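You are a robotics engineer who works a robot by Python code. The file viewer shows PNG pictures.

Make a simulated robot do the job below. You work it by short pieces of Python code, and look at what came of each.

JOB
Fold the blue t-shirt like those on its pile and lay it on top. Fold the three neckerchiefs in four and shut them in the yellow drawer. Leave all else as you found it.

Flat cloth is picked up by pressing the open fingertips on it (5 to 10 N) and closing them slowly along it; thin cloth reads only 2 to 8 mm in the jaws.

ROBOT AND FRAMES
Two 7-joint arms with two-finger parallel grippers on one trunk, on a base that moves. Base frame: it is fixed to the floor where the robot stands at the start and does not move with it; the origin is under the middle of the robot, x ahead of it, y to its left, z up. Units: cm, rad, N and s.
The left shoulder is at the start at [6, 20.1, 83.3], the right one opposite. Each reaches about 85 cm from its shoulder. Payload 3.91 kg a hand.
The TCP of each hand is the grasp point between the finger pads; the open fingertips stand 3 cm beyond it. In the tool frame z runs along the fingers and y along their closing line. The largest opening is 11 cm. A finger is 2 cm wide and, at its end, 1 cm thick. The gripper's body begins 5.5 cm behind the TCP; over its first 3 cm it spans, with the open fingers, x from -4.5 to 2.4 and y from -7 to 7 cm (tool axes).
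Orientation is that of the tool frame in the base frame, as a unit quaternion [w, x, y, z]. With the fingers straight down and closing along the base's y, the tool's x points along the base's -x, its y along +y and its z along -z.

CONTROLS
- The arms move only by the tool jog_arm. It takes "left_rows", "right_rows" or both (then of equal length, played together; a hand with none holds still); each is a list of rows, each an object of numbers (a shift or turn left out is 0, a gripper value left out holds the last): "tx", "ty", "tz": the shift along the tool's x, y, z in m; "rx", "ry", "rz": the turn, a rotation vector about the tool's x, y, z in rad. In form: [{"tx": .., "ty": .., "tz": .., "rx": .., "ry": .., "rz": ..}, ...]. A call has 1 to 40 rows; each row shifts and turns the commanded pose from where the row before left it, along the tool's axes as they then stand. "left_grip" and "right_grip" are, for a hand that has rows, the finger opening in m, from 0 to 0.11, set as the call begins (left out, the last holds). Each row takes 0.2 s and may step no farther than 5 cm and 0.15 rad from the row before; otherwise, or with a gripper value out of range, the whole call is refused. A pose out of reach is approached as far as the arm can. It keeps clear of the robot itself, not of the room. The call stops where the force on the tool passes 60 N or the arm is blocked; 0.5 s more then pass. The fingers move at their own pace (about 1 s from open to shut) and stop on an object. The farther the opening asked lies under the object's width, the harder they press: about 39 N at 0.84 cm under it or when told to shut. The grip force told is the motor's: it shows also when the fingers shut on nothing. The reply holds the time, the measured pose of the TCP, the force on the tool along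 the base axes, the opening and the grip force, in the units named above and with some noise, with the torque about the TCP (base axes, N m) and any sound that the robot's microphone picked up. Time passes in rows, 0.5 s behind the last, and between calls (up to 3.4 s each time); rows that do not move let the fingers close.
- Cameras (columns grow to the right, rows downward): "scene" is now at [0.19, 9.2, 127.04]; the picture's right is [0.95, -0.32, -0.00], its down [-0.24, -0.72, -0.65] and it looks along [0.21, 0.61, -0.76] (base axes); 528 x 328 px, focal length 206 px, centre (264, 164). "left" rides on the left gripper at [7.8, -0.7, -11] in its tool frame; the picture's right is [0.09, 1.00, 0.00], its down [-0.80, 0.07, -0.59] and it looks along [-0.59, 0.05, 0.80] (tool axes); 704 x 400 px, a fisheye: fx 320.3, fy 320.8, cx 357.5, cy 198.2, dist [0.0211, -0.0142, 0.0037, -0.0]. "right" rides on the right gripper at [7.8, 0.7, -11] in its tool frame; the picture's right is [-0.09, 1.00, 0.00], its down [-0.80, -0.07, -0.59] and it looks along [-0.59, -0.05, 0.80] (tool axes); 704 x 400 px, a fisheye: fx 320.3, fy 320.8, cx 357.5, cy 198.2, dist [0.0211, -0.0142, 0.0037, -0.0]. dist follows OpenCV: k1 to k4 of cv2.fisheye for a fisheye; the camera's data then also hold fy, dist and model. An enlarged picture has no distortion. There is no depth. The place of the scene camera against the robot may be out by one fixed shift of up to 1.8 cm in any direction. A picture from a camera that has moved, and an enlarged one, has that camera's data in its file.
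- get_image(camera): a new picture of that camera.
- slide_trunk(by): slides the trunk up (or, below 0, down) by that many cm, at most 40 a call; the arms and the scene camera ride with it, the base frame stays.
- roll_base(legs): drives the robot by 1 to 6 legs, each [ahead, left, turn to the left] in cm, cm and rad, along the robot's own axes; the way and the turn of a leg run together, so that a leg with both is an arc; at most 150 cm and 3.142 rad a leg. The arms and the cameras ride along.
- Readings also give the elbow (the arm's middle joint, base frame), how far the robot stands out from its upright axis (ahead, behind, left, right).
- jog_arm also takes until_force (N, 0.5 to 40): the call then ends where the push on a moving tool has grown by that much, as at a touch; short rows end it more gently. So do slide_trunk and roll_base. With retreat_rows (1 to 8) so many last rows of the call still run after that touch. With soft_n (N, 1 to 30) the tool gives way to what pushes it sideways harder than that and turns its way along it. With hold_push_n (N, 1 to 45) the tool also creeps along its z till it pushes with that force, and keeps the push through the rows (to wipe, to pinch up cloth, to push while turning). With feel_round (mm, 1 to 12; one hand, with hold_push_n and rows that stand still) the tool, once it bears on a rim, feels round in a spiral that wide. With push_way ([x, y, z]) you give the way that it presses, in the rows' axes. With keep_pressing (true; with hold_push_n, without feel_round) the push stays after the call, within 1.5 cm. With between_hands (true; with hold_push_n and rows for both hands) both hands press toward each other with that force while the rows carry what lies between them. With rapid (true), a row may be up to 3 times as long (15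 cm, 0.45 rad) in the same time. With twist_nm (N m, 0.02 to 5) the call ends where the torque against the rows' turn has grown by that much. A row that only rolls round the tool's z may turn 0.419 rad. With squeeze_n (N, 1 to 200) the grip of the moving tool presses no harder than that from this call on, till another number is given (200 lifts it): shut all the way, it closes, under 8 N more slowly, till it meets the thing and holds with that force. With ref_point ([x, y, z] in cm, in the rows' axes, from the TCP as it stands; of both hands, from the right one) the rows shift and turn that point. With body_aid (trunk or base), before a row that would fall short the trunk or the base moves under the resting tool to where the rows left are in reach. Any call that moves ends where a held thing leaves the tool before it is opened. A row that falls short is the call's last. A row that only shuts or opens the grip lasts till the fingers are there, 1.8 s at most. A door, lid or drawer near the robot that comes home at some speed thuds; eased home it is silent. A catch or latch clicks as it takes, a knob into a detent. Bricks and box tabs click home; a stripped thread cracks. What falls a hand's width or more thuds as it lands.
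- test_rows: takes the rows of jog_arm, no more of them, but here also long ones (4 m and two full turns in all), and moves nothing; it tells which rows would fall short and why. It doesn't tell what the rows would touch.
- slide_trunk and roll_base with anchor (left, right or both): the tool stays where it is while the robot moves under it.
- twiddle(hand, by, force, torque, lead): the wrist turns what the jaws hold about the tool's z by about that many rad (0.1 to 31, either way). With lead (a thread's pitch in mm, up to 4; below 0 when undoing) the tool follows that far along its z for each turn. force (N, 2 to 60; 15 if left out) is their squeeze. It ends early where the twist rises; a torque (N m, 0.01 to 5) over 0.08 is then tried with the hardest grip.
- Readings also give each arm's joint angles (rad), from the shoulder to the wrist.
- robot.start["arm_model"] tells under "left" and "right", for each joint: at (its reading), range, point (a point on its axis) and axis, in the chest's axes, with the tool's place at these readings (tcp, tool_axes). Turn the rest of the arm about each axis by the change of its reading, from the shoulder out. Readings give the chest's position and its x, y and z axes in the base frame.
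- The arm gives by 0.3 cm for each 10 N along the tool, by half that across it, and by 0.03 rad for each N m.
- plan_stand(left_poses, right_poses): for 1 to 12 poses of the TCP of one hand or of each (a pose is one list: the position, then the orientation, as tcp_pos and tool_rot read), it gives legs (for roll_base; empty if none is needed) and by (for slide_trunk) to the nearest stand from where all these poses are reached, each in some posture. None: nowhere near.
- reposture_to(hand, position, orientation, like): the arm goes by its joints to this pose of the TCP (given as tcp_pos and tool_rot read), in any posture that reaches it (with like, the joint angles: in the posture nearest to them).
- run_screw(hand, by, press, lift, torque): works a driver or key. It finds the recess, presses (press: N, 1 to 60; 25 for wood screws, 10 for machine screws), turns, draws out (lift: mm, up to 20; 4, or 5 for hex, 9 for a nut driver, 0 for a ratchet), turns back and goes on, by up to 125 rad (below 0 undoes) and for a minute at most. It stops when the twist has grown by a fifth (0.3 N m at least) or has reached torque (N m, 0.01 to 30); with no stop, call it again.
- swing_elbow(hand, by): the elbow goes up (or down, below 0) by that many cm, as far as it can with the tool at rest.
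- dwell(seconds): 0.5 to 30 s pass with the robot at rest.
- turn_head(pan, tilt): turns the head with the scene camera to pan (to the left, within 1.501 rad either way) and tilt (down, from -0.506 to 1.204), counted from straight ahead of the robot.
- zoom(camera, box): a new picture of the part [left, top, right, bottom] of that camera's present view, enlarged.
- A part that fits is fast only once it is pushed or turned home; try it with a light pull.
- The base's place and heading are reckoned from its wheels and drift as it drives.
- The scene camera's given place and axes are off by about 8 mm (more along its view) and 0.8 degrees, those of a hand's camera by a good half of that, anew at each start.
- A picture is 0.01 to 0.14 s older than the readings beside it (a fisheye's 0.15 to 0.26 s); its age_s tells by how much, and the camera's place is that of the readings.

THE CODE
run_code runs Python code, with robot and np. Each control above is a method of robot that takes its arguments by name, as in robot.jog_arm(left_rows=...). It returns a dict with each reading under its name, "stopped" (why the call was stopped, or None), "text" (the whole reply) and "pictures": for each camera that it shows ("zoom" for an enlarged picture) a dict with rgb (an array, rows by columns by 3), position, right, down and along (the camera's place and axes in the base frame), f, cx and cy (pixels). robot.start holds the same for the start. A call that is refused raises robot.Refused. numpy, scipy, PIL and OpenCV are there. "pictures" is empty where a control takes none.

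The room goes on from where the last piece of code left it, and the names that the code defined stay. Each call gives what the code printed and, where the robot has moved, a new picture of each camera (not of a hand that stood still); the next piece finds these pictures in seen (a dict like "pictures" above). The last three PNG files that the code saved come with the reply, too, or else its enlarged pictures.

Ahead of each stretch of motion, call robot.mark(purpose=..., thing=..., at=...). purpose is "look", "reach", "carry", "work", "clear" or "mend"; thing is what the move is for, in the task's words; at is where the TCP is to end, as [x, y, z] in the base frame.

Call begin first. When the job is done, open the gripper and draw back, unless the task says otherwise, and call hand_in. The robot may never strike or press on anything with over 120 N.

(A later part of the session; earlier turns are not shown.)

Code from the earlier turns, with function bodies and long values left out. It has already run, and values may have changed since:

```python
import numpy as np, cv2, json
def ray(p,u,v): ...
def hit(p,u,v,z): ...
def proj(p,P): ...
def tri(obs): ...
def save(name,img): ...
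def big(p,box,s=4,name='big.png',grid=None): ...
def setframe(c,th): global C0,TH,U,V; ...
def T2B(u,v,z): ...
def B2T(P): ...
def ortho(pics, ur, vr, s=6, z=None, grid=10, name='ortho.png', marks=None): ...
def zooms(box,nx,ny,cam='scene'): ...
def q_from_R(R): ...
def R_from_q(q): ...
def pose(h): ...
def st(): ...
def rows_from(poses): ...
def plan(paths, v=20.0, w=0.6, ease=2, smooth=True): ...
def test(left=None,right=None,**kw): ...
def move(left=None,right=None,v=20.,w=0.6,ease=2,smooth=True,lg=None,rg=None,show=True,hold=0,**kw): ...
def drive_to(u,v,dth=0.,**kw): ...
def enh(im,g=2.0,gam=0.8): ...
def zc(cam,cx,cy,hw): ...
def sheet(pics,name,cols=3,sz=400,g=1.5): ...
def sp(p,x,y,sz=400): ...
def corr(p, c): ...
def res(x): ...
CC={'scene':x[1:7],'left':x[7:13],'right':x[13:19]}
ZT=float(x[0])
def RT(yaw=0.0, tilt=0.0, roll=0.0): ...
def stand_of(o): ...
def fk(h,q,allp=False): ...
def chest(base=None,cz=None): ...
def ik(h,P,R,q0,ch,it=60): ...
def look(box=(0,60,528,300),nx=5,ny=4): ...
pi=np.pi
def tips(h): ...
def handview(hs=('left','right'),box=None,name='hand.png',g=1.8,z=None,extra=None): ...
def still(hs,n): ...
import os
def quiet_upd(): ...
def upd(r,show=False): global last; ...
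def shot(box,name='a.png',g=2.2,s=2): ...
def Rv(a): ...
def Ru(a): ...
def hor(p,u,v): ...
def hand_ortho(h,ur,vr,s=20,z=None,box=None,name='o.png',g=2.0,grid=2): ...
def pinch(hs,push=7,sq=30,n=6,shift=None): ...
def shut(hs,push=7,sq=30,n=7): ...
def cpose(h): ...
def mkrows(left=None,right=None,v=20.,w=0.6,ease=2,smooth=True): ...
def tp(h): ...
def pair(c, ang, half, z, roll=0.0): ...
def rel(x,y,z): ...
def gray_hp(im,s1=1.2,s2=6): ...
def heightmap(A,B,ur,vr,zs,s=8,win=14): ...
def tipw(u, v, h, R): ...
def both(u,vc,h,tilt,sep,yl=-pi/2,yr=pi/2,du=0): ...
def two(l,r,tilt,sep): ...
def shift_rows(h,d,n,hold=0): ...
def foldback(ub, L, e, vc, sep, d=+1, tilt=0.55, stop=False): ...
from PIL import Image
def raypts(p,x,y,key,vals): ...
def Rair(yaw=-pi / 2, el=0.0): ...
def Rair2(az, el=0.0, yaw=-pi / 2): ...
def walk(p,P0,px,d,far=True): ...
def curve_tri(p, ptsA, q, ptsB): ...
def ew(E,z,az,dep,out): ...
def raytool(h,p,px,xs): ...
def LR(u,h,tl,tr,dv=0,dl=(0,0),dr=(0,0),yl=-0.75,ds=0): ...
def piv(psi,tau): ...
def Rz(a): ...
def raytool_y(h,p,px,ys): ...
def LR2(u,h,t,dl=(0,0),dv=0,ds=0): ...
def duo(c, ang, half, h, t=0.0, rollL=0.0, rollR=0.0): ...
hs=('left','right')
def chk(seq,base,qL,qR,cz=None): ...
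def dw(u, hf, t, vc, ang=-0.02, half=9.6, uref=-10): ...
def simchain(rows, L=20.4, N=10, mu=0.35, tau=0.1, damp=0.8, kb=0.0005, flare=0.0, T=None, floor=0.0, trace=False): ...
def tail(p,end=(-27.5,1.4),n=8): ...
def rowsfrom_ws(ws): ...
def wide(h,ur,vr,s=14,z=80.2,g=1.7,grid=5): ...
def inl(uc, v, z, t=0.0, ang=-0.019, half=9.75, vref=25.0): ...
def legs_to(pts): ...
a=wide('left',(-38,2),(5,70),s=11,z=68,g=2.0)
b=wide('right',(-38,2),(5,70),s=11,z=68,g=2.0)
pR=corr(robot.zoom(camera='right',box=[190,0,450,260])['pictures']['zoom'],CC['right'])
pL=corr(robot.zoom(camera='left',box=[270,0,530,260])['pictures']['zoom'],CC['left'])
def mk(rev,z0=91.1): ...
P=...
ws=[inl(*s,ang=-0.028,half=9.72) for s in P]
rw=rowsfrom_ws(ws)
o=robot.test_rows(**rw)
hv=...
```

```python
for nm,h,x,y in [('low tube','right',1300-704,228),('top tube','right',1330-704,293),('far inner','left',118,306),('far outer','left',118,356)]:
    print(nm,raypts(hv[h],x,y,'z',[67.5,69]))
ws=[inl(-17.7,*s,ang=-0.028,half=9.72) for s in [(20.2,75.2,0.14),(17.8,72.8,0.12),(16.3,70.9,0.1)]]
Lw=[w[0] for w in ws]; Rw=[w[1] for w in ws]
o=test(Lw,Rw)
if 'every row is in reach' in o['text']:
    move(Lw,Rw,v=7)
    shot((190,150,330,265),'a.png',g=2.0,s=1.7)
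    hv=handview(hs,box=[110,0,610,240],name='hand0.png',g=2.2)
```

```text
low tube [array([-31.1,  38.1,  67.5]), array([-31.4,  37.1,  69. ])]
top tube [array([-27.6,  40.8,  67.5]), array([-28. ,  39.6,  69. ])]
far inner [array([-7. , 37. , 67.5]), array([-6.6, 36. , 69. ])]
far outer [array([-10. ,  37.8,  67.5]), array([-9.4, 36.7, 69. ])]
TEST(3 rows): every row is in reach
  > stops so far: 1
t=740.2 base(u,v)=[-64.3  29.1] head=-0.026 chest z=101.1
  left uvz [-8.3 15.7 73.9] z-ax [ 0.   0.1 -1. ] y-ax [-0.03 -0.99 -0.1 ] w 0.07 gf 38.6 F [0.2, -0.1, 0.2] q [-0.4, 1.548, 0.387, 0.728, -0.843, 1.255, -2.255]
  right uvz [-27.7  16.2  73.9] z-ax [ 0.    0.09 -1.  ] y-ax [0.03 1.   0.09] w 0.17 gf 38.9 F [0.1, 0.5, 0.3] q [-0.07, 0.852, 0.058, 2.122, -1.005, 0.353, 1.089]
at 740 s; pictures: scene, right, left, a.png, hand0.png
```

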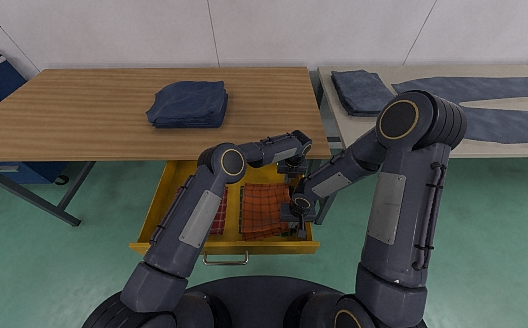

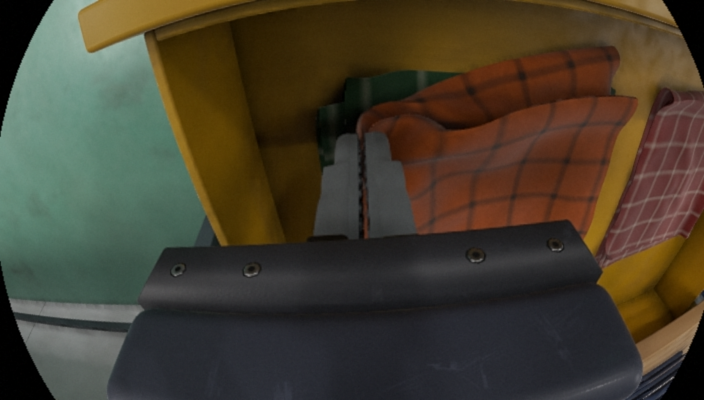

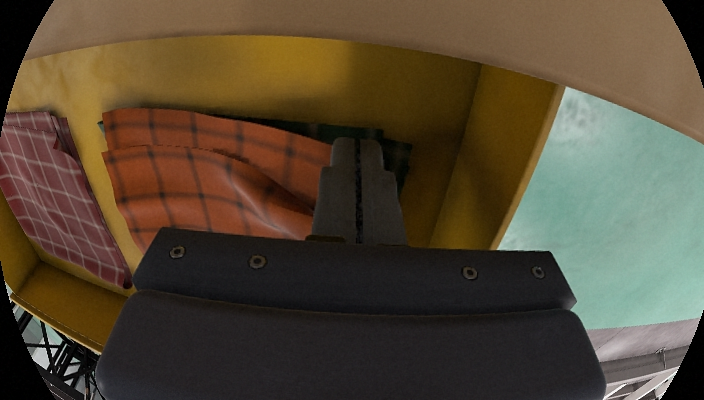

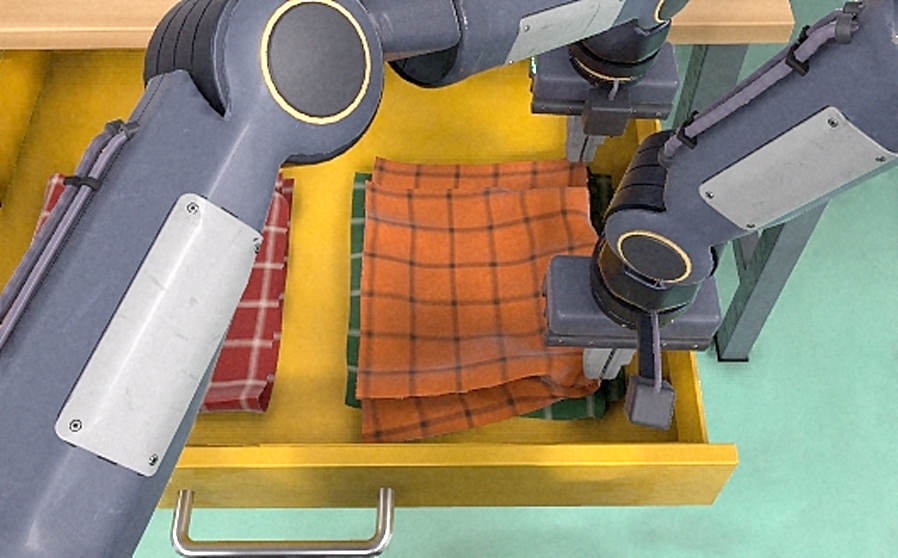

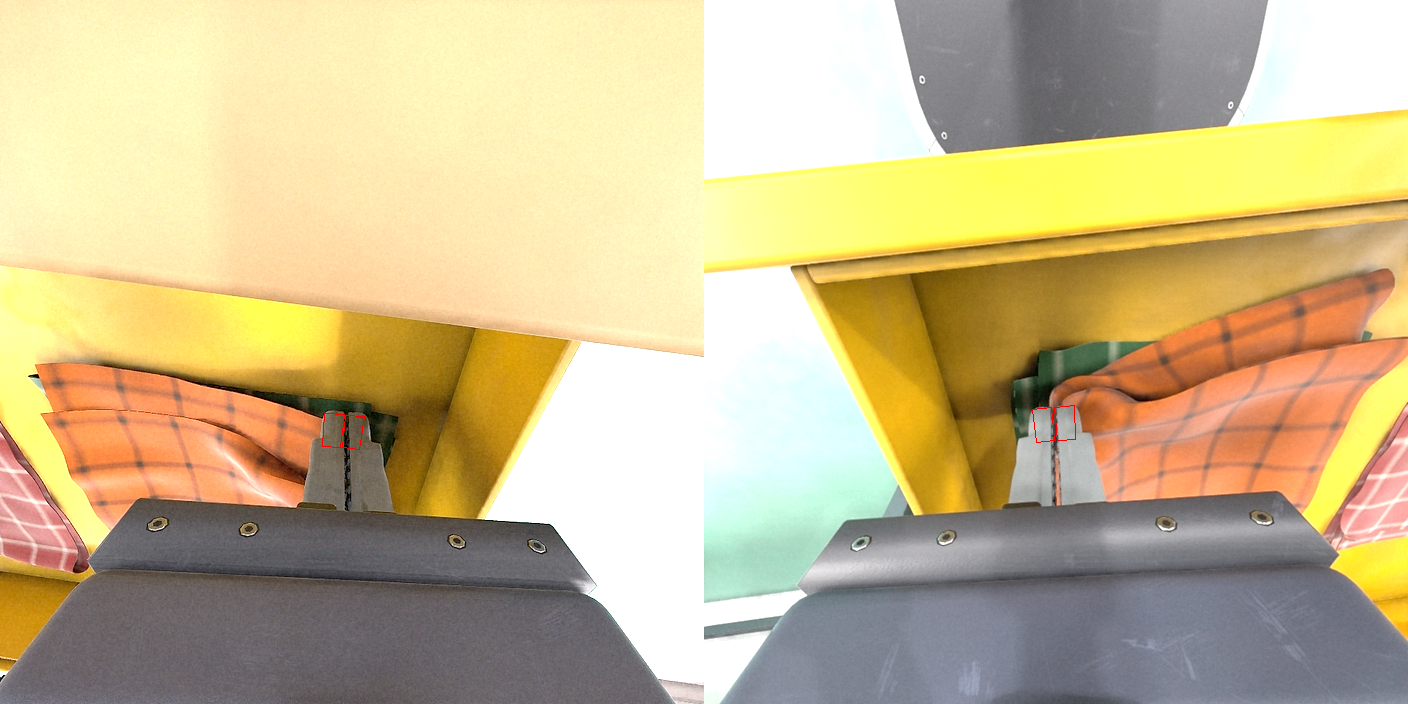

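```python
zs=look((230,172,310,250),3,3)
o=ortho(zs,(-36,-2),(8,44),s=24,z=69,name='o2.png',grid=5); im=enh(np.array(Image.open('o2.png')),1.8); save('o2.png',im)
a=wide('left',(-20,-2),(8,44),s=20,z=69,g=2.4); b=wide('right',(-36,-18),(8,44),s=20,z=69,g=2.4)
save('h.png',np.vstack([a,b]))
```

```text
at 740 s; pictures: o2.png, h.png
```

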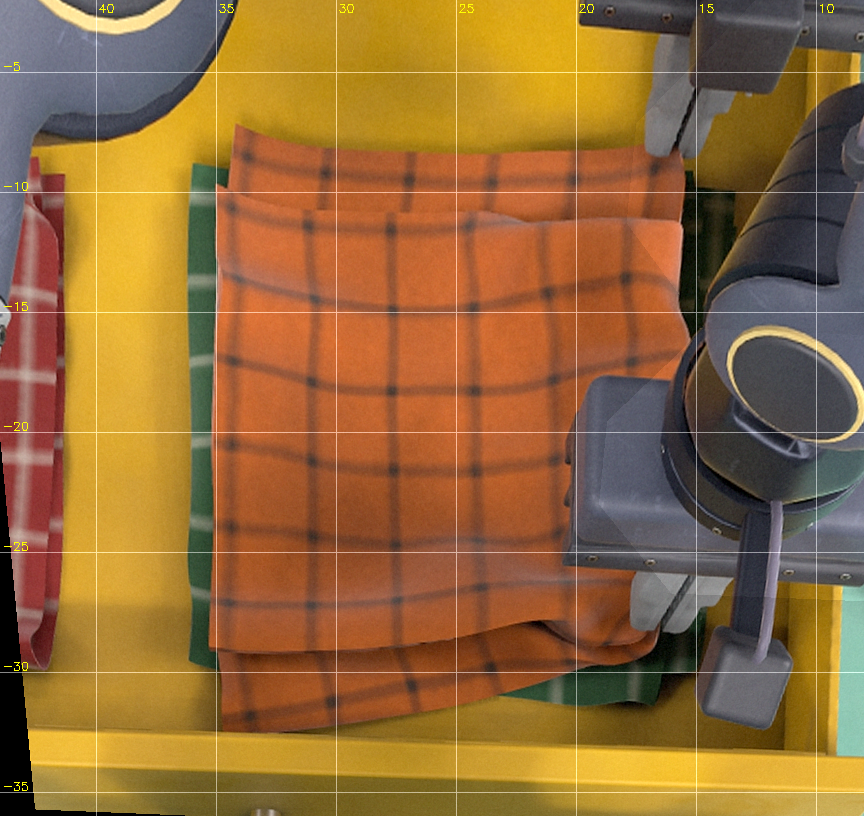

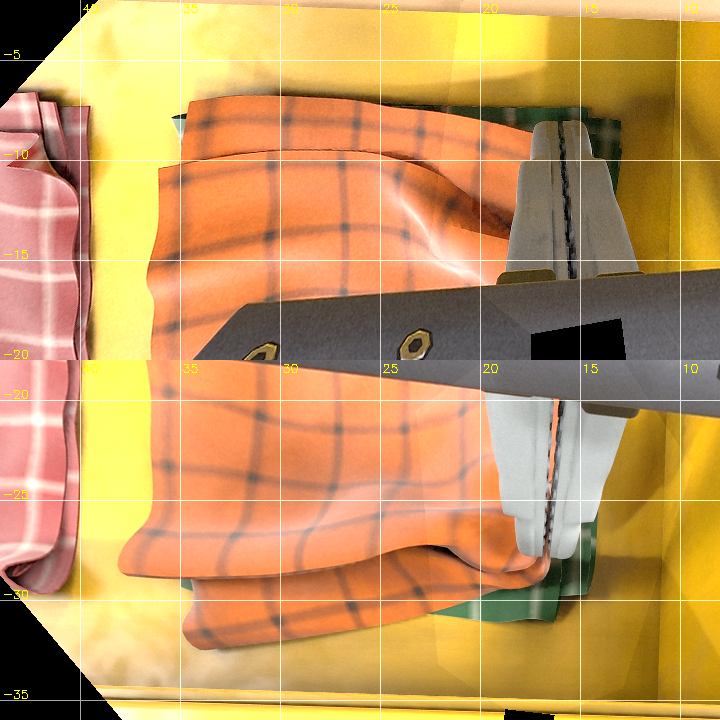

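```python
robot.mark(purpose='clear',thing='orange neckerchief',at=[float(x) for x in inl(-17.7,20,79,0)[0][0]])
P=[(16.1,70.7,0.09),(15.9,70.65,0.07),(15.3,70.65,0.05),(14.5,70.7,0.02),(14.0,71.1,0.0),(14.0,72.3,0),(14.7,74.5,0),(16.5,77.0,0),(18.6,78.8,0),(19.6,79.5,0)]
ws=[inl(-17.7,*s,ang=-0.028,half=9.72) for s in P]; rw=rowsfrom_ws(ws)
o=robot.test_rows(**rw); print(o['text'])
if 'every row is in reach' in o['text']:
    upd(robot.jog_arm(**rw,left_grip=0.022,right_grip=0.022),show=True)
    shot((215,160,325,260),'a.png',g=2.0,s=1.8)
    hv=handview(hs,box=[160,10,560,240],name='hand0.png',g=2.2)
```

```text
every row is in reach
  > stops so far: 1
t=742.7 base(u,v)=[-64.3  29.1] head=-0.026 chest z=101.0
  left uvz [-8.1 19.3 82.5] z-ax [ 0.  0. -1.] y-ax [-0.03 -1.    0.  ] w 2.17 gf 0.1 F [0.3, -0.3, 0.0] q [-0.295, 1.286, 0.468, 0.976, -0.813, 1.241, -2.264]
  right uvz [-27.7  19.9  82.6] z-ax [ 0. -0. -1.] y-ax [ 0.03  1.   -0.  ] w 2.17 gf 0.0 F [0.2, 0.3, 0.1] q [-0.204, 0.668, 0.206, 2.091, -0.771, 0.679, 1.052]
at 743 s; pictures: scene, right, left, a.png, hand0.png
```

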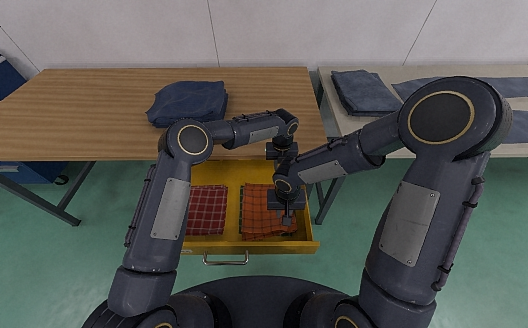

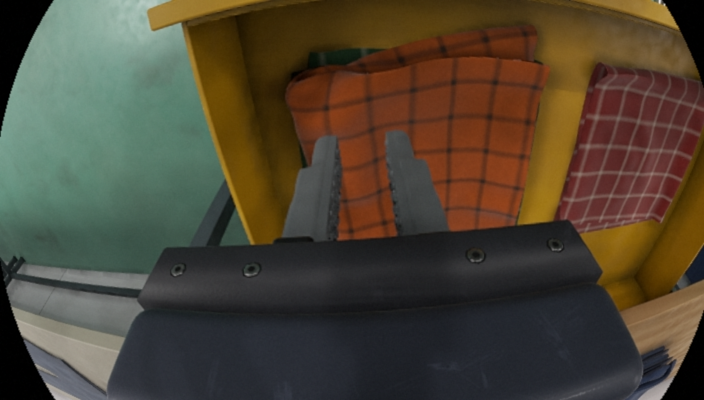

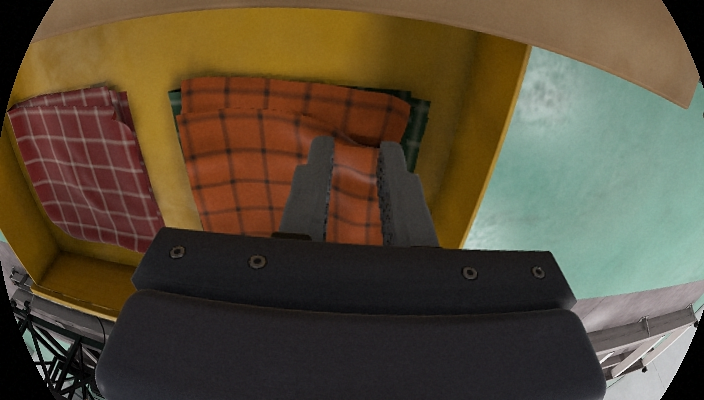

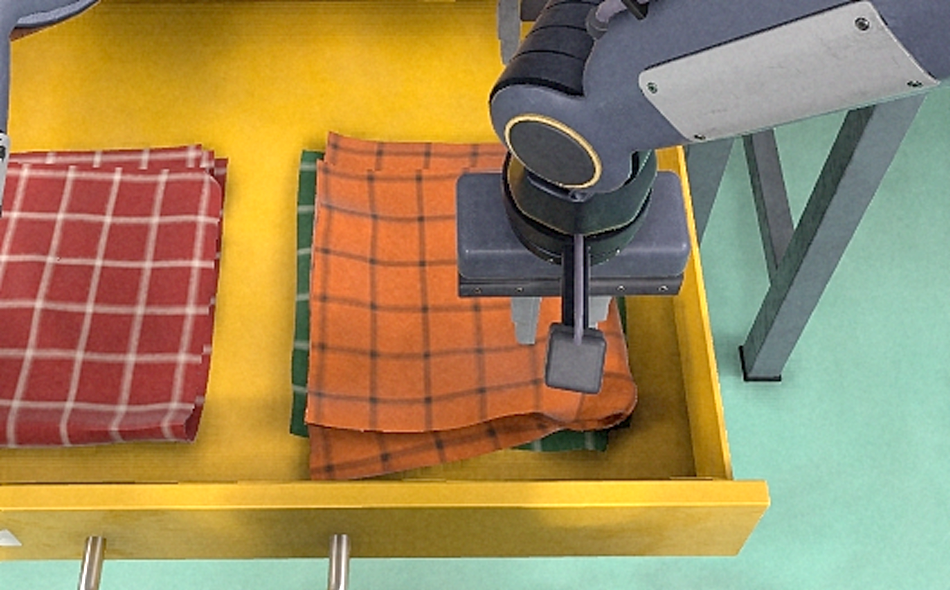

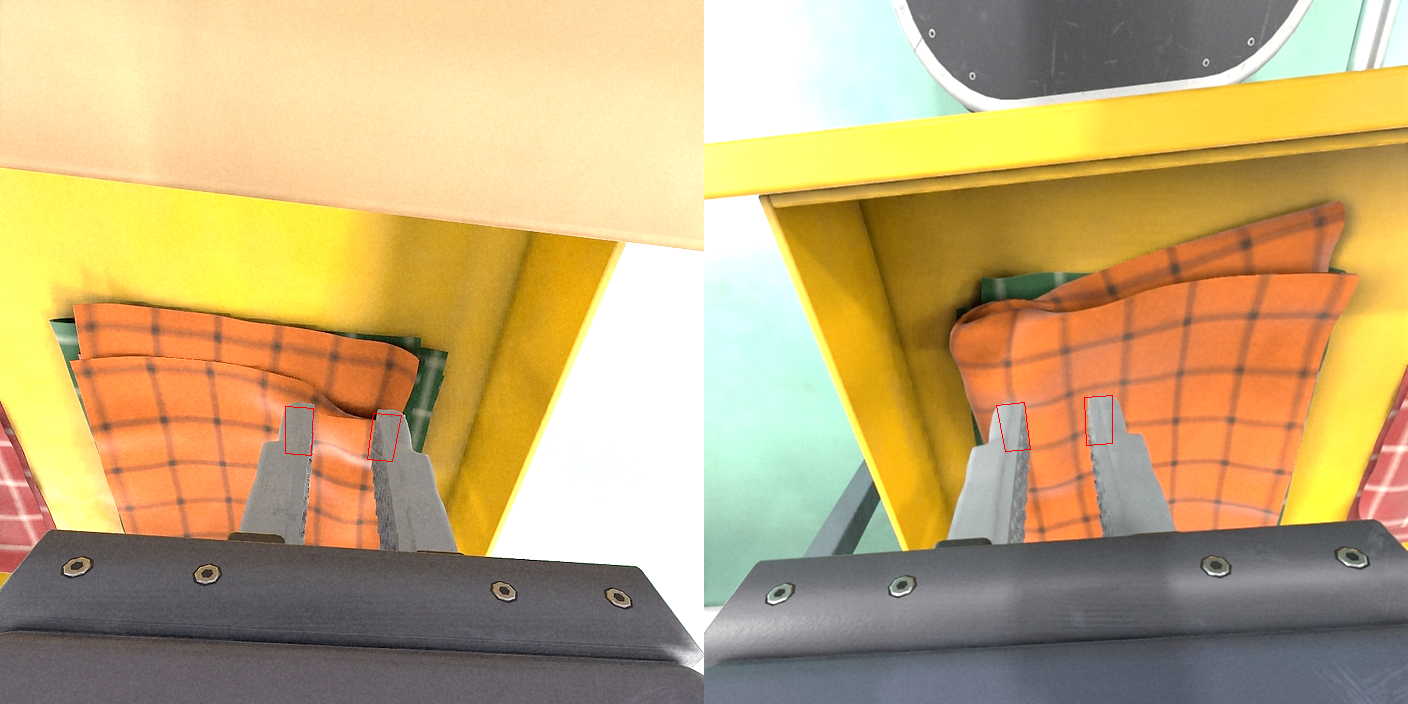

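```python
pS=shot((215,160,325,260),'x.png',g=2.0,s=1.8); os.remove('x.png')
R1v=hv['right']; L1v=hv['left']
pts=dict(toptip=((1357,275),(305,426)),lowtip=((1340,203),(311,478)),s6a=((1261,314),(371,402)),s5a=((1250,362),(372,358)),s6b=((1186,322),(427,402)),s5b=((1183,367),(427,360)),low7=((1246,243),(384,461)))
for k,(a,b) in pts.items():
    X,e=tri([(R1v,a[0]-704,a[1]),(pS,b[0]/1.8,b[1]/1.8)]); print(k,B2T(X).round(2),np.round(e,2))
for k,(a,b) in dict(farinner=((75,305),(330,131)),farouter=((71,361),(317,163)),green=((50,320),(303,151))).items():
    X,e=tri([(L1v,a[0],a[1]),(pS,b[0]/1.8,b[1]/1.8)]); print(k,B2T(X).round(2),np.round(e,2))
p2=corr(robot.zoom(camera='right',box=[440,10,580,130])['pictures']['zoom'],CC['right']); save('b.png',enh(p2['rgb'],2.2))
```

```text
toptip [-29.54  35.07  70.68] [0.18 0.18]
lowtip [-32.2   34.76  68.42] [0.07 0.07]
s6a [-27.93  31.06  69.91] [0.16 0.16]
s5a [-25.17  30.96  69.9 ] [0.04 0.04]
s6b [-27.43  27.57  68.21] [0.15 0.15]
s5b [-24.93  27.45  68.84] [0.1 0.1]
low7 [-31.1   30.37  68.24] [0.12 0.12]
farinner [-7.   34.06 68.74] [0.06 0.06]
farouter [-10.03  34.93  69.24] [0.09 0.09]
green [-8.15 36.13 68.  ] [0.12 0.12]
at 743 s; pictures: b.png
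```

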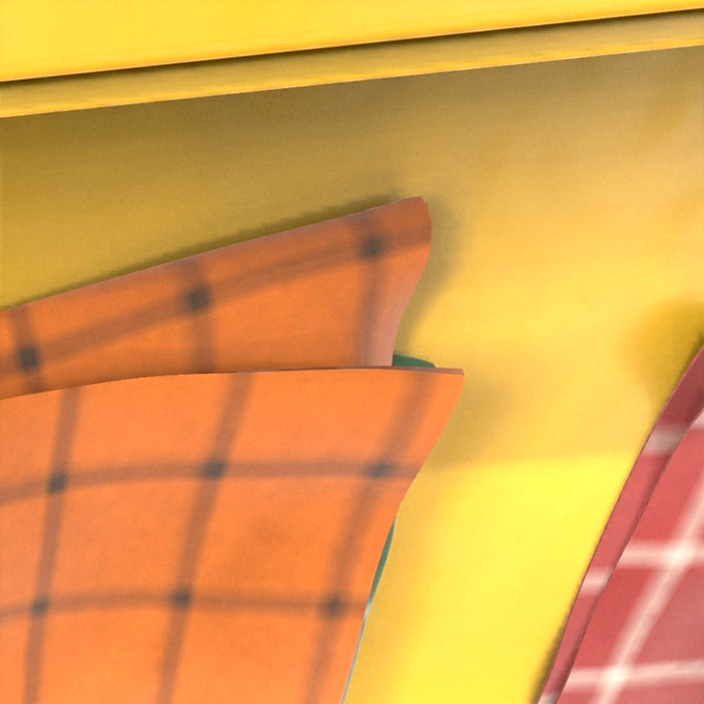

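```python
RN=RT(-pi/2-0.028)
def tz(u,v,z,R): return tipw(u,v,z-ZT-0.1,R)
Lw=[tz(-12,28,81,RT(-pi+0.5)),tz(-21,33.5,79.5,RT(-pi+1.15)),tz(-28.0,33.5,74,RN)]
Rw=[tz(-27,13,83,RT(-0.028)),tz(-27,7,87,RT(-0.028)),tz(-27,5,88,RT(-0.028))]
o=test(Lw,Rw)
if 'every row is in reach' in o['text']:
    robot.mark(purpose='mend',thing='orange neckerchief',at=[float(x) for x in tz(-28,33.5,69.5,RN)[0]])
    move(Lw,Rw,v=16,w=0.7,lg=4.5)
    p3=corr(robot.zoom(camera='left',box=[240,30,480,230])['pictures']['zoom'],CC['left']); save('b.png',enh(p3['rgb'],2.2))
    pS=shot((215,160,325,260),'a.png',g=2.0,s=1.8)
```

```text
TEST(14 rows): every row is in reach
  > stops so far: 1
t=746.7 base(u,v)=[-64.3  29.1] head=-0.026 chest z=101.0
  left uvz [-28.   33.4  77. ] z-ax [-0. -0. -1.] y-ax [ 1.   -0.03 -0.  ] w 4.47 gf 0.0 F [0.2, -0.5, 0.1] q [-0.421, 0.859, -0.021, 2.065, -0.726, 0.466, -0.471]
  right uvz [-27.   5.  91.] z-ax [ 0.  0. -1.] y-ax [0.03 1.   0.  ] w 2.17 gf 0.0 F [-0.1, 0.3, -0.1] q [0.185, 0.279, 0.241, 2.066, -0.543, 0.895, 0.412]
at 747 s; pictures: scene, right, left, b.png, a.png
```

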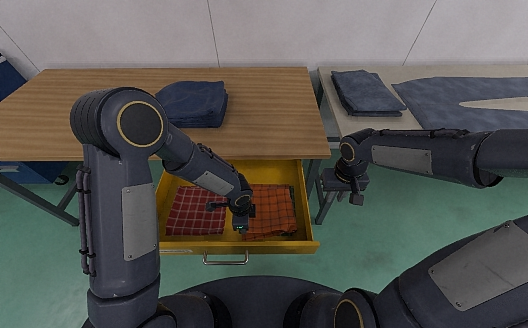

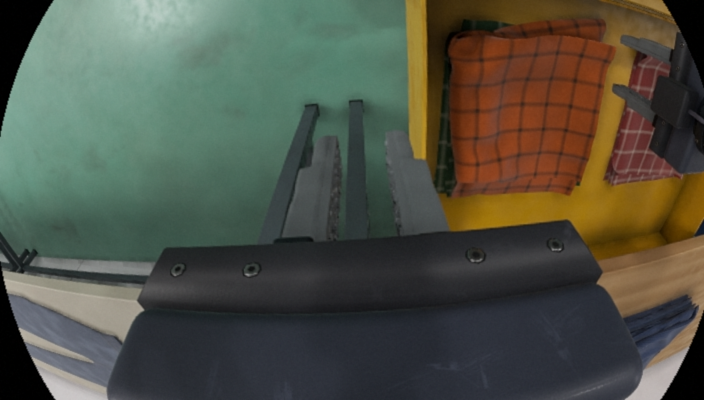

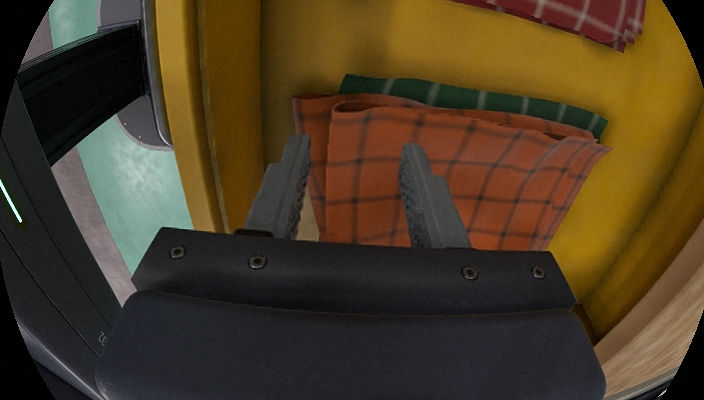

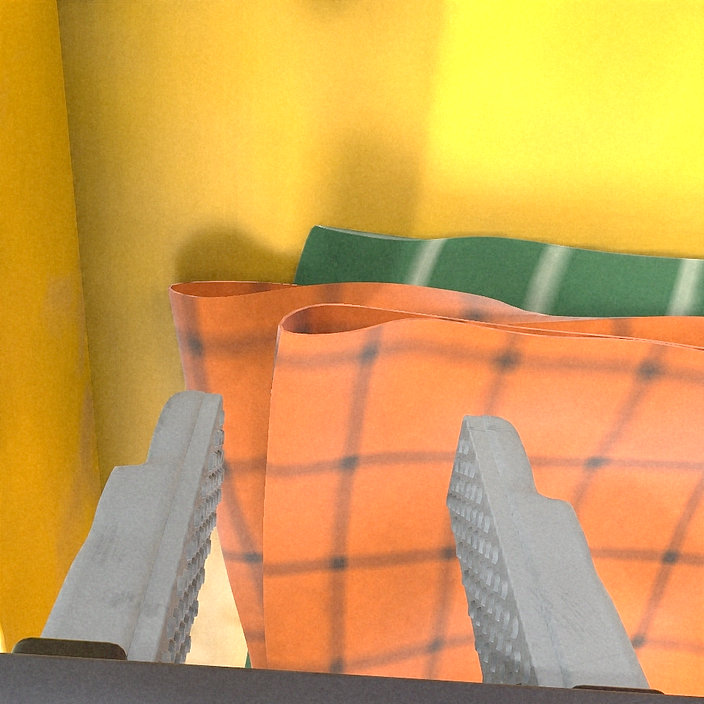

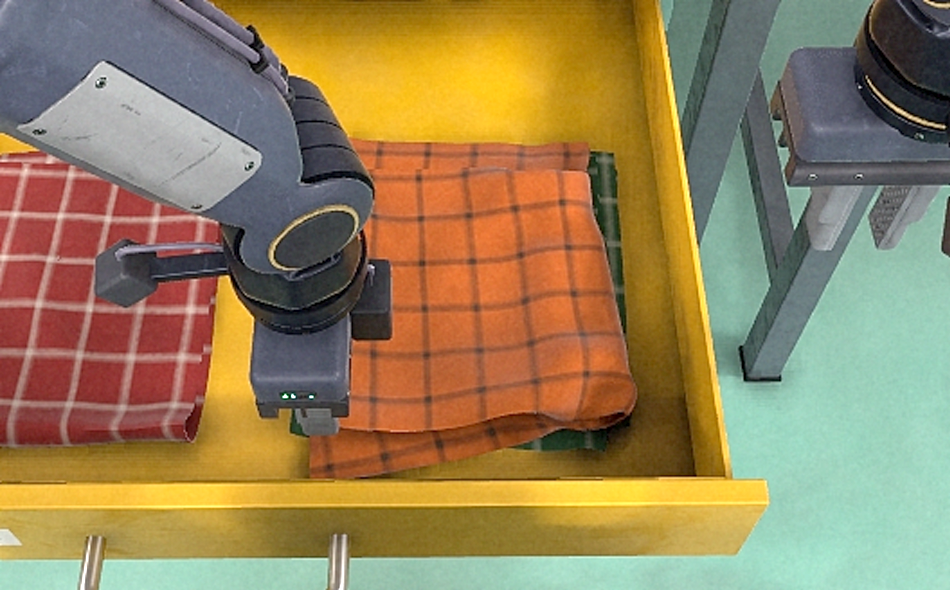

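```python
for k,(a,b) in dict(toptip=((279,331),(1357,276)),lowtip=((170,289),(1340,204)),s6_13=((368,352),(1332,310)),s6_12=((347,463),(1261,314)),s6_11=((338,562),(1186,322)),s5_13=((507,358),(1317,358)),s5_12=((466,457),(1250,362)),s4_13=((648,369),(1306,402)),s4_12=((596,462),(1240,405)),low7_13=((194,345),(1313,223)),low7_12=((226,468),(1246,243))).items():
    X,e=tri([(p3,a[0],a[1]),(R1v,b[0]-704,b[1])]); print(k,B2T(X).round(2),np.round(e,2))
for nm,(x,y) in dict(loopbottom=(315,304),lowtop=(350,283),green=(316,227),lowtube_top=(215,296)).items():
    print(nm,raypts(p3,x,y,'v',[34.5,35,36]))
p4=corr(robot.get_image(camera='left')['pictures']['left'],CC['left'])
p5=corr(robot.zoom(camera='left',box=[500,90,640,190])['pictures']['zoom'],CC['left']); save('b.png',enh(p5['rgb'],2.4))
print('front wall floor line',raypts(p3,80,300,'z',[67]))
```

```text
toptip [-29.35  34.84  71.16] [0.09 0.09]
lowtip [-32.13  34.66  68.48] [0.11 0.11]
s6_13 [-27.54  34.34  70.68] [0.25 0.25]
s6_12 [-27.67  31.06  69.99] [0.12 0.12]
s6_11 [-27.58  27.33  69.24] [0.02 0.02]
s5_13 [-24.64  34.39  70.47] [0.49 0.49]
s5_12 [-24.69  31.16  69.43] [0.22 0.22]
s4_13 [-21.73  34.45  70.6 ] [0.73 0.73]
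s4_12 [-21.46  31.16  69.13] [0.49 0.49]
low7_13 [-31.53  33.41  68.77] [0.06 0.06]
low7_12 [-30.93  30.11  68.94] [0.2 0.2]
loopbottom [array([-28.6,  34.5,  68.5]), array([-28.5,  35. ,  69.9]), array([-28.5,  36. ,  72.8])]
lowtop [array([-27.7,  34.5,  66.8]), array([-27.7,  35. ,  68.3]), array([-27.8,  36. ,  71.4])]
green [array([-28.7,  34.5,  61.6]), array([-28.7,  35. ,  63.6]), array([-28.6,  36. ,  67.4])]
lowtube_top [array([-31. ,  34.5,  68.4]), array([-30.8,  35. ,  69.8]), array([-30.4,  36. ,  72.7])]
front wall floor line [array([-34.7,  33.7,  67. ])]
at 747 s; pictures: b.png
```

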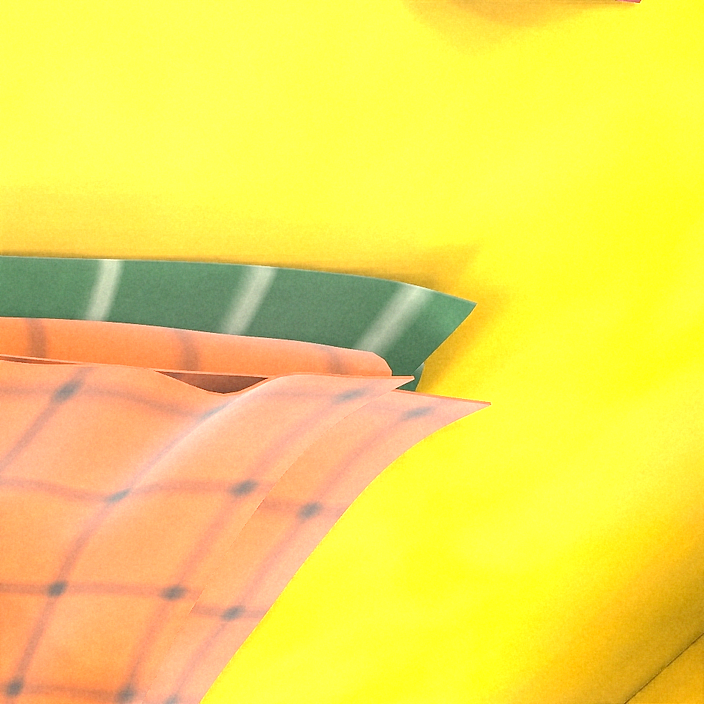

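```python
Lw=[tz(-27.7,33.6,69.6,RN)]
o=test(Lw,None)
if 'every row is in reach' in o['text']:
    move(Lw,None,v=7)
    upd(robot.jog_arm(**still(('left',),7),left_grip=0.0,squeeze_n=7.5),show=True)
    p3=corr(robot.zoom(camera='left',box=[240,30,480,230])['pictures']['zoom'],CC['left']); save('b.png',enh(p3['rgb'],2.4))
```

```text
TEST(2 rows): every row is in reach
  > stops so far: 1
t=748.3 base(u,v)=[-64.3  29.1] head=-0.026 chest z=101.0
  left uvz [-27.7  33.7  72.6] z-ax [ 0.01 -0.   -1.  ] y-ax [ 1.   -0.03  0.01] w 4.47 gf 0.1 F [0.1, -0.4, 0.5] q [-0.447, 0.993, -0.108, 2.037, -0.789, 0.335, -0.415]
  right uvz [-27.    4.9  91. ] z-ax [ 0.  0. -1.] y-ax [0.03 1.   0.  ] w 2.17 gf 0.0 F [-0.2, 0.3, -0.2] q [0.185, 0.279, 0.241, 2.066, -0.543, 0.895, 0.412]
  > stops so far: 1
t=752.9 base(u,v)=[-64.3  29.1] head=-0.026 chest z=101.0
  left uvz [-27.7  33.7  72.6] z-ax [ 0. -0. -1.] y-ax [ 1.   -0.03  0.  ] w 0.23 gf 8.6 F [-0.1, -0.2, 0.1] q [-0.438, 0.991, -0.101, 2.035, -0.785, 0.34, -0.424]
  right uvz [-27.    4.9  91. ] z-ax [ 0.  0. -1.] y-ax [0.03 1.   0.  ] w 2.17 gf 0.1 F [-0.1, 0.4, 0.1] q [0.185, 0.279, 0.241, 2.066, -0.543, 0.895, 0.412]
at 753 s; pictures: scene, left, b.png
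```

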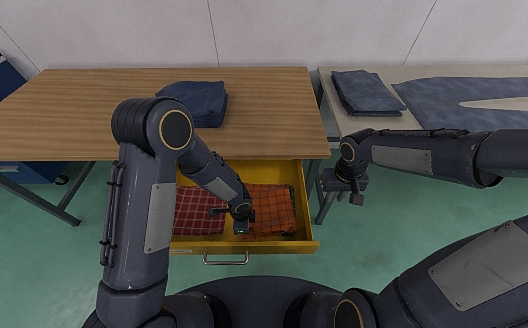

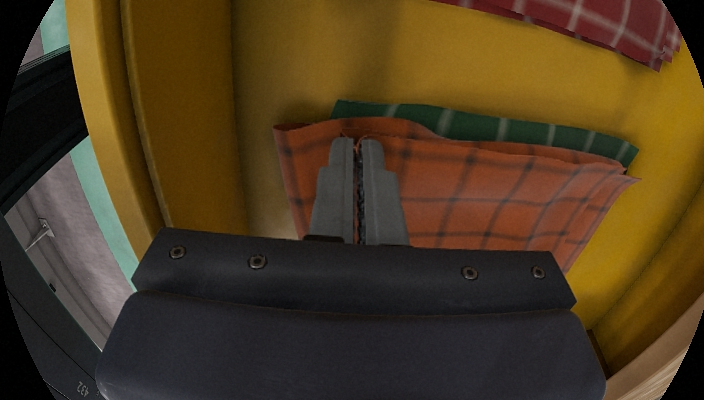

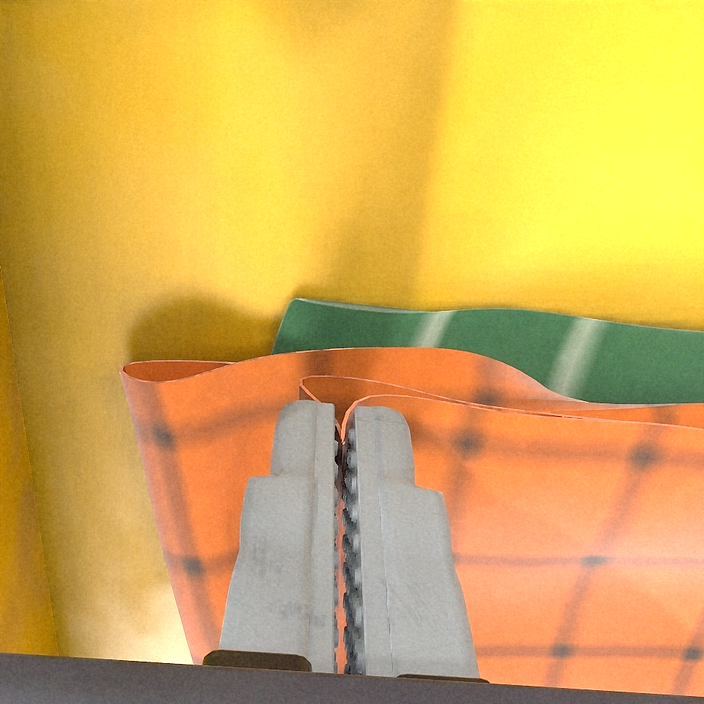

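```python
Lw=[tz(-28.4,33.6,70.2,RN),tz(-30.5,33.5,70.0,RN)]
o=test(Lw,None)
if 'every row is in reach' in o['text']:
    move(Lw,None,v=4)
    p3=corr(robot.zoom(camera='left',box=[240,60,680,260])['pictures']['zoom'],CC['left']); save('b.png',enh(cv2.resize(p3['rgb'],None,fx=1.6,fy=1.6,interpolation=cv2.INTER_CUBIC),2.4))
    pS=shot((215,160,325,260),'a.png',g=2.0,s=1.8)
```

```text
TEST(1 rows): every row is in reach
  > stops so far: 1
t=754.5 base(u,v)=[-64.3  29.1] head=-0.026 chest z=101.0
  left uvz [-30.5  33.5  72.9] z-ax [ 0. -0. -1.] y-ax [ 1.   -0.03  0.  ] w 0.23 gf 8.0 F [0.2, -0.5, 0.1] q [-0.527, 0.981, -0.147, 2.119, -0.794, 0.272, -0.346]
  right uvz [-27.    4.9  90.9] z-ax [ 0.  0. -1.] y-ax [0.03 1.   0.  ] w 2.17 gf 0.1 F [-0.2, 0.2, 0.2] q [0.185, 0.279, 0.241, 2.066, -0.543, 0.895, 0.412]
at 755 s; pictures: scene, left, b.png, a.png
```

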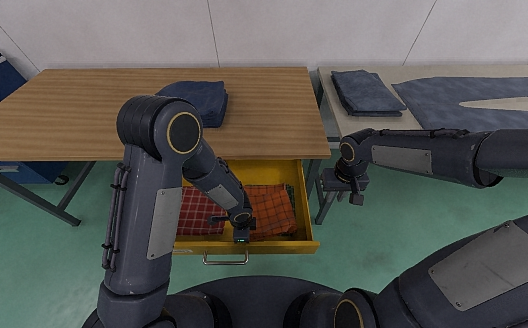

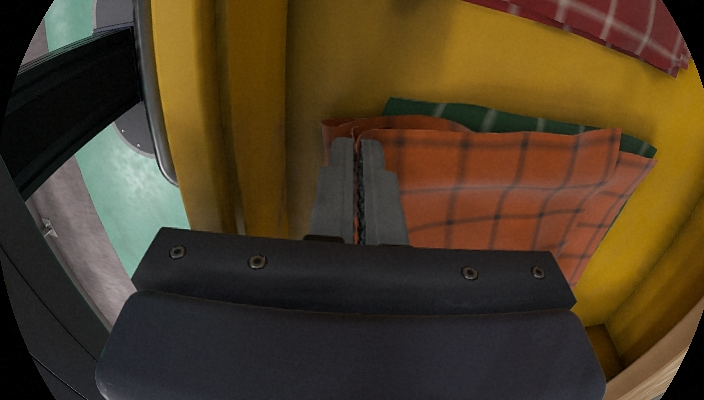

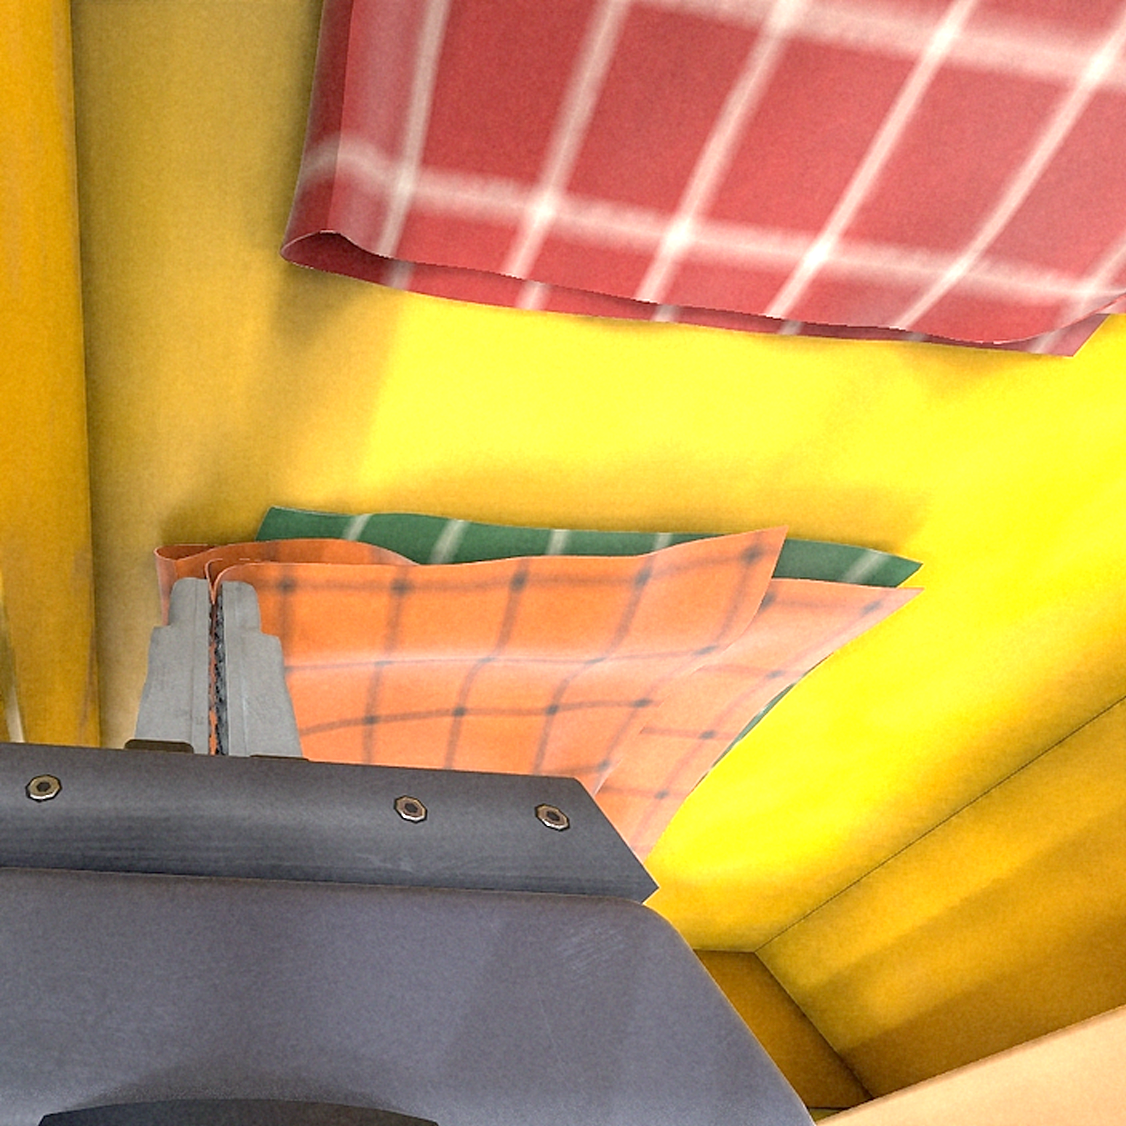

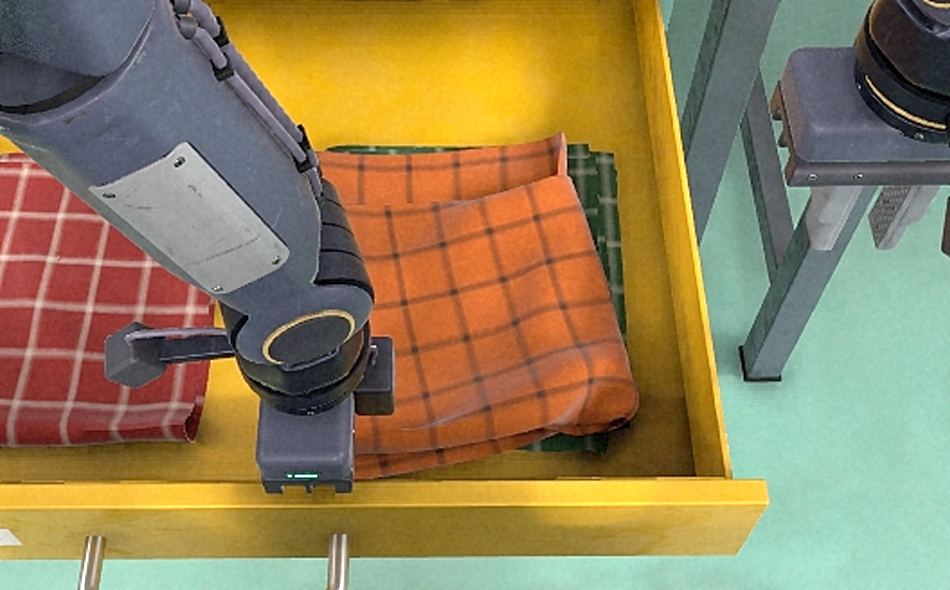

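```python
print('outer',raypts(p3,787/1.6,527/1.6,'z',[69,69.5,70]))
print('inner',raypts(p3,923/1.6,589/1.6,'z',[68.3,68.8,69.3]))
print('green',raypts(p3,921/1.6,565/1.6,'z',[68]))
p6=corr(robot.zoom(camera='right',box=[420,0,660,240])['pictures']['zoom'],CC['right']); save('b.png',enh(p6['rgb'],2.2))
pS=shot((255,175,305,215),'a.png',g=2.0,s=1.6)
```

```text
outer [array([-13.8,  36.8,  69. ]), array([-14.4,  37. ,  69.5]), array([-14.9,  37.1,  70. ])]
inner [array([-7. , 34.9, 68.3]), array([-7.8, 35.1, 68.8]), array([-8.6, 35.3, 69.3])]
green [array([-7.4, 35.6, 68. ])]
at 755 s; pictures: b.png, a.png
```

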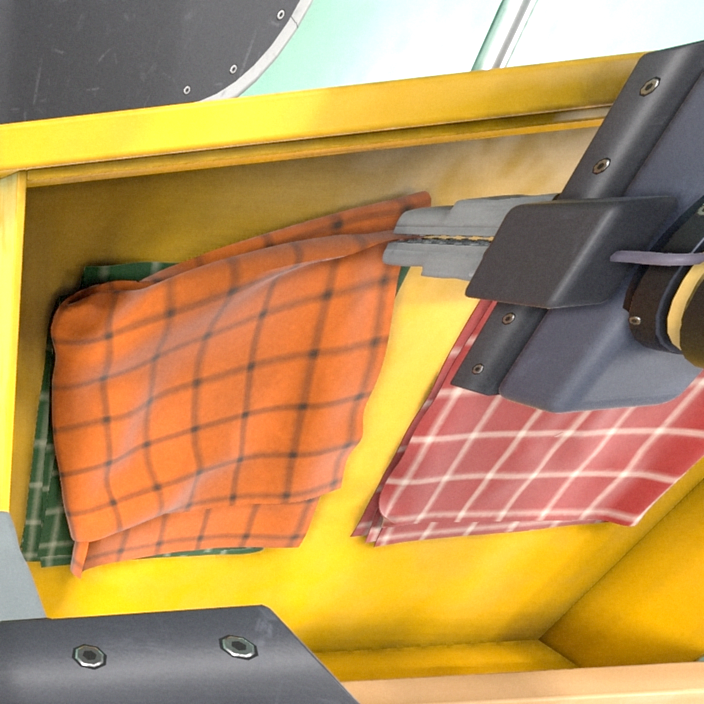

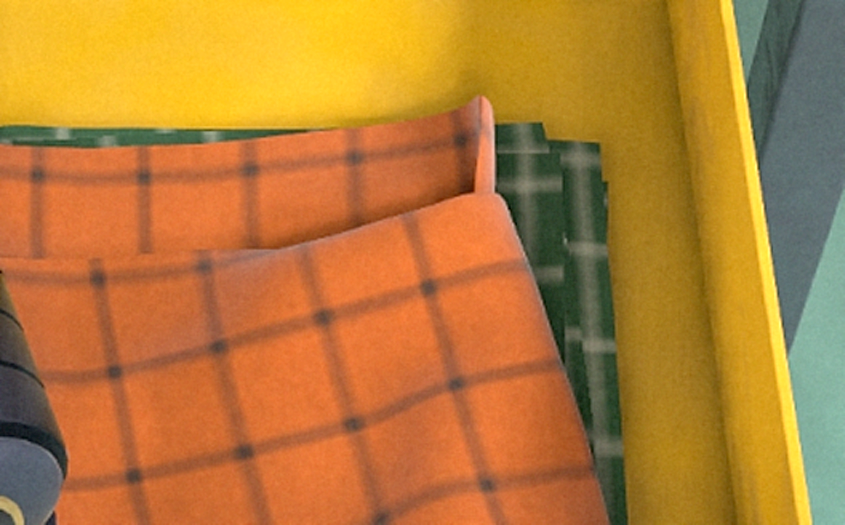

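```python
for k,(a,b) in dict(outer=((787,527),(341,489)),inner=((923,589),(299,547)),o1=((757,551),(327,473)),o2=((641,579),(343,432))).items():
    X,e=tri([(p3,a[0]/1.6,a[1]/1.6),(p6,b[0],b[1])]); print(k,B2T(X).round(2),np.round(e,2))
X,e=tri([(pS,484/1.6,97/1.6),(p6,78,576)]); print('fold far tip',B2T(X).round(2),np.round(e,2))
X,e=tri([(pS,497/1.6,193/1.6),(p6,76,541)]); print('fold outer end',B2T(X).round(2),np.round(e,2))
p7=corr(robot.zoom(camera='right',box=[520,130,590,200])['pictures']['zoom'],CC['right']); save('b.png',enh(p7['rgb'],2.2))
```

```text
outer [-14.28  37.    69.55] [0.11 0.11]
inner [-9.22 35.54 69.86] [0.11 0.11]
o1 [-15.06  36.13  69.24] [0.43 0.43]
o2 [-18.59  35.34  69.87] [0.48 0.48]
fold far tip [-9.16 17.19 70.94] [0.11 0.11]
fold outer end [-12.13  17.01  69.97] [0.14 0.14]
at 755 s; pictures: b.png
```

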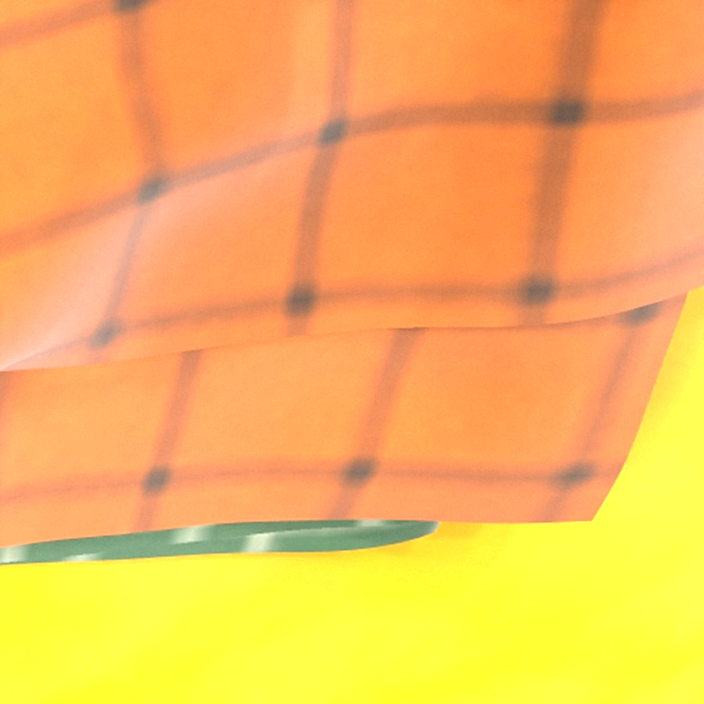

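```python
Lw=[tz(-28.6,33.4,69.7,RN)]
o=test(Lw,None)
if 'every row is in reach' in o['text']:
    move(Lw,None,v=4)
    p3=corr(robot.zoom(camera='left',box=[240,60,680,260])['pictures']['zoom'],CC['left']); save('a.png',enh(cv2.resize(p3['rgb'],None,fx=1.6,fy=1.6,interpolation=cv2.INTER_CUBIC),2.4)[400:900])
    p6=corr(robot.zoom(camera='right',box=[420,0,660,240])['pictures']['zoom'],CC['right']); save('b.png',enh(p6['rgb'],2.2))
```

```text
TEST(1 rows): every row is in reach
  > stops so far: 1
t=755.9 base(u,v)=[-64.3  29.1] head=-0.026 chest z=101.0
  left uvz [-28.7  33.4  72.8] z-ax [-0.    0.01 -1.  ] y-ax [ 1.   -0.03 -0.  ] w 0.23 gf 8.6 F [-0.3, -0.4, 0.6] q [-0.476, 0.991, -0.113, 2.058, -0.785, 0.332, -0.393]
  right uvz [-27.    4.9  90.9] z-ax [ 0.  0. -1.] y-ax [0.03 1.   0.  ] w 2.17 gf 0.1 F [-0.1, 0.4, 0.0] q [0.185, 0.279, 0.241, 2.066, -0.543, 0.894, 0.412]
at 756 s; pictures: scene, left, a.png, b.png
```

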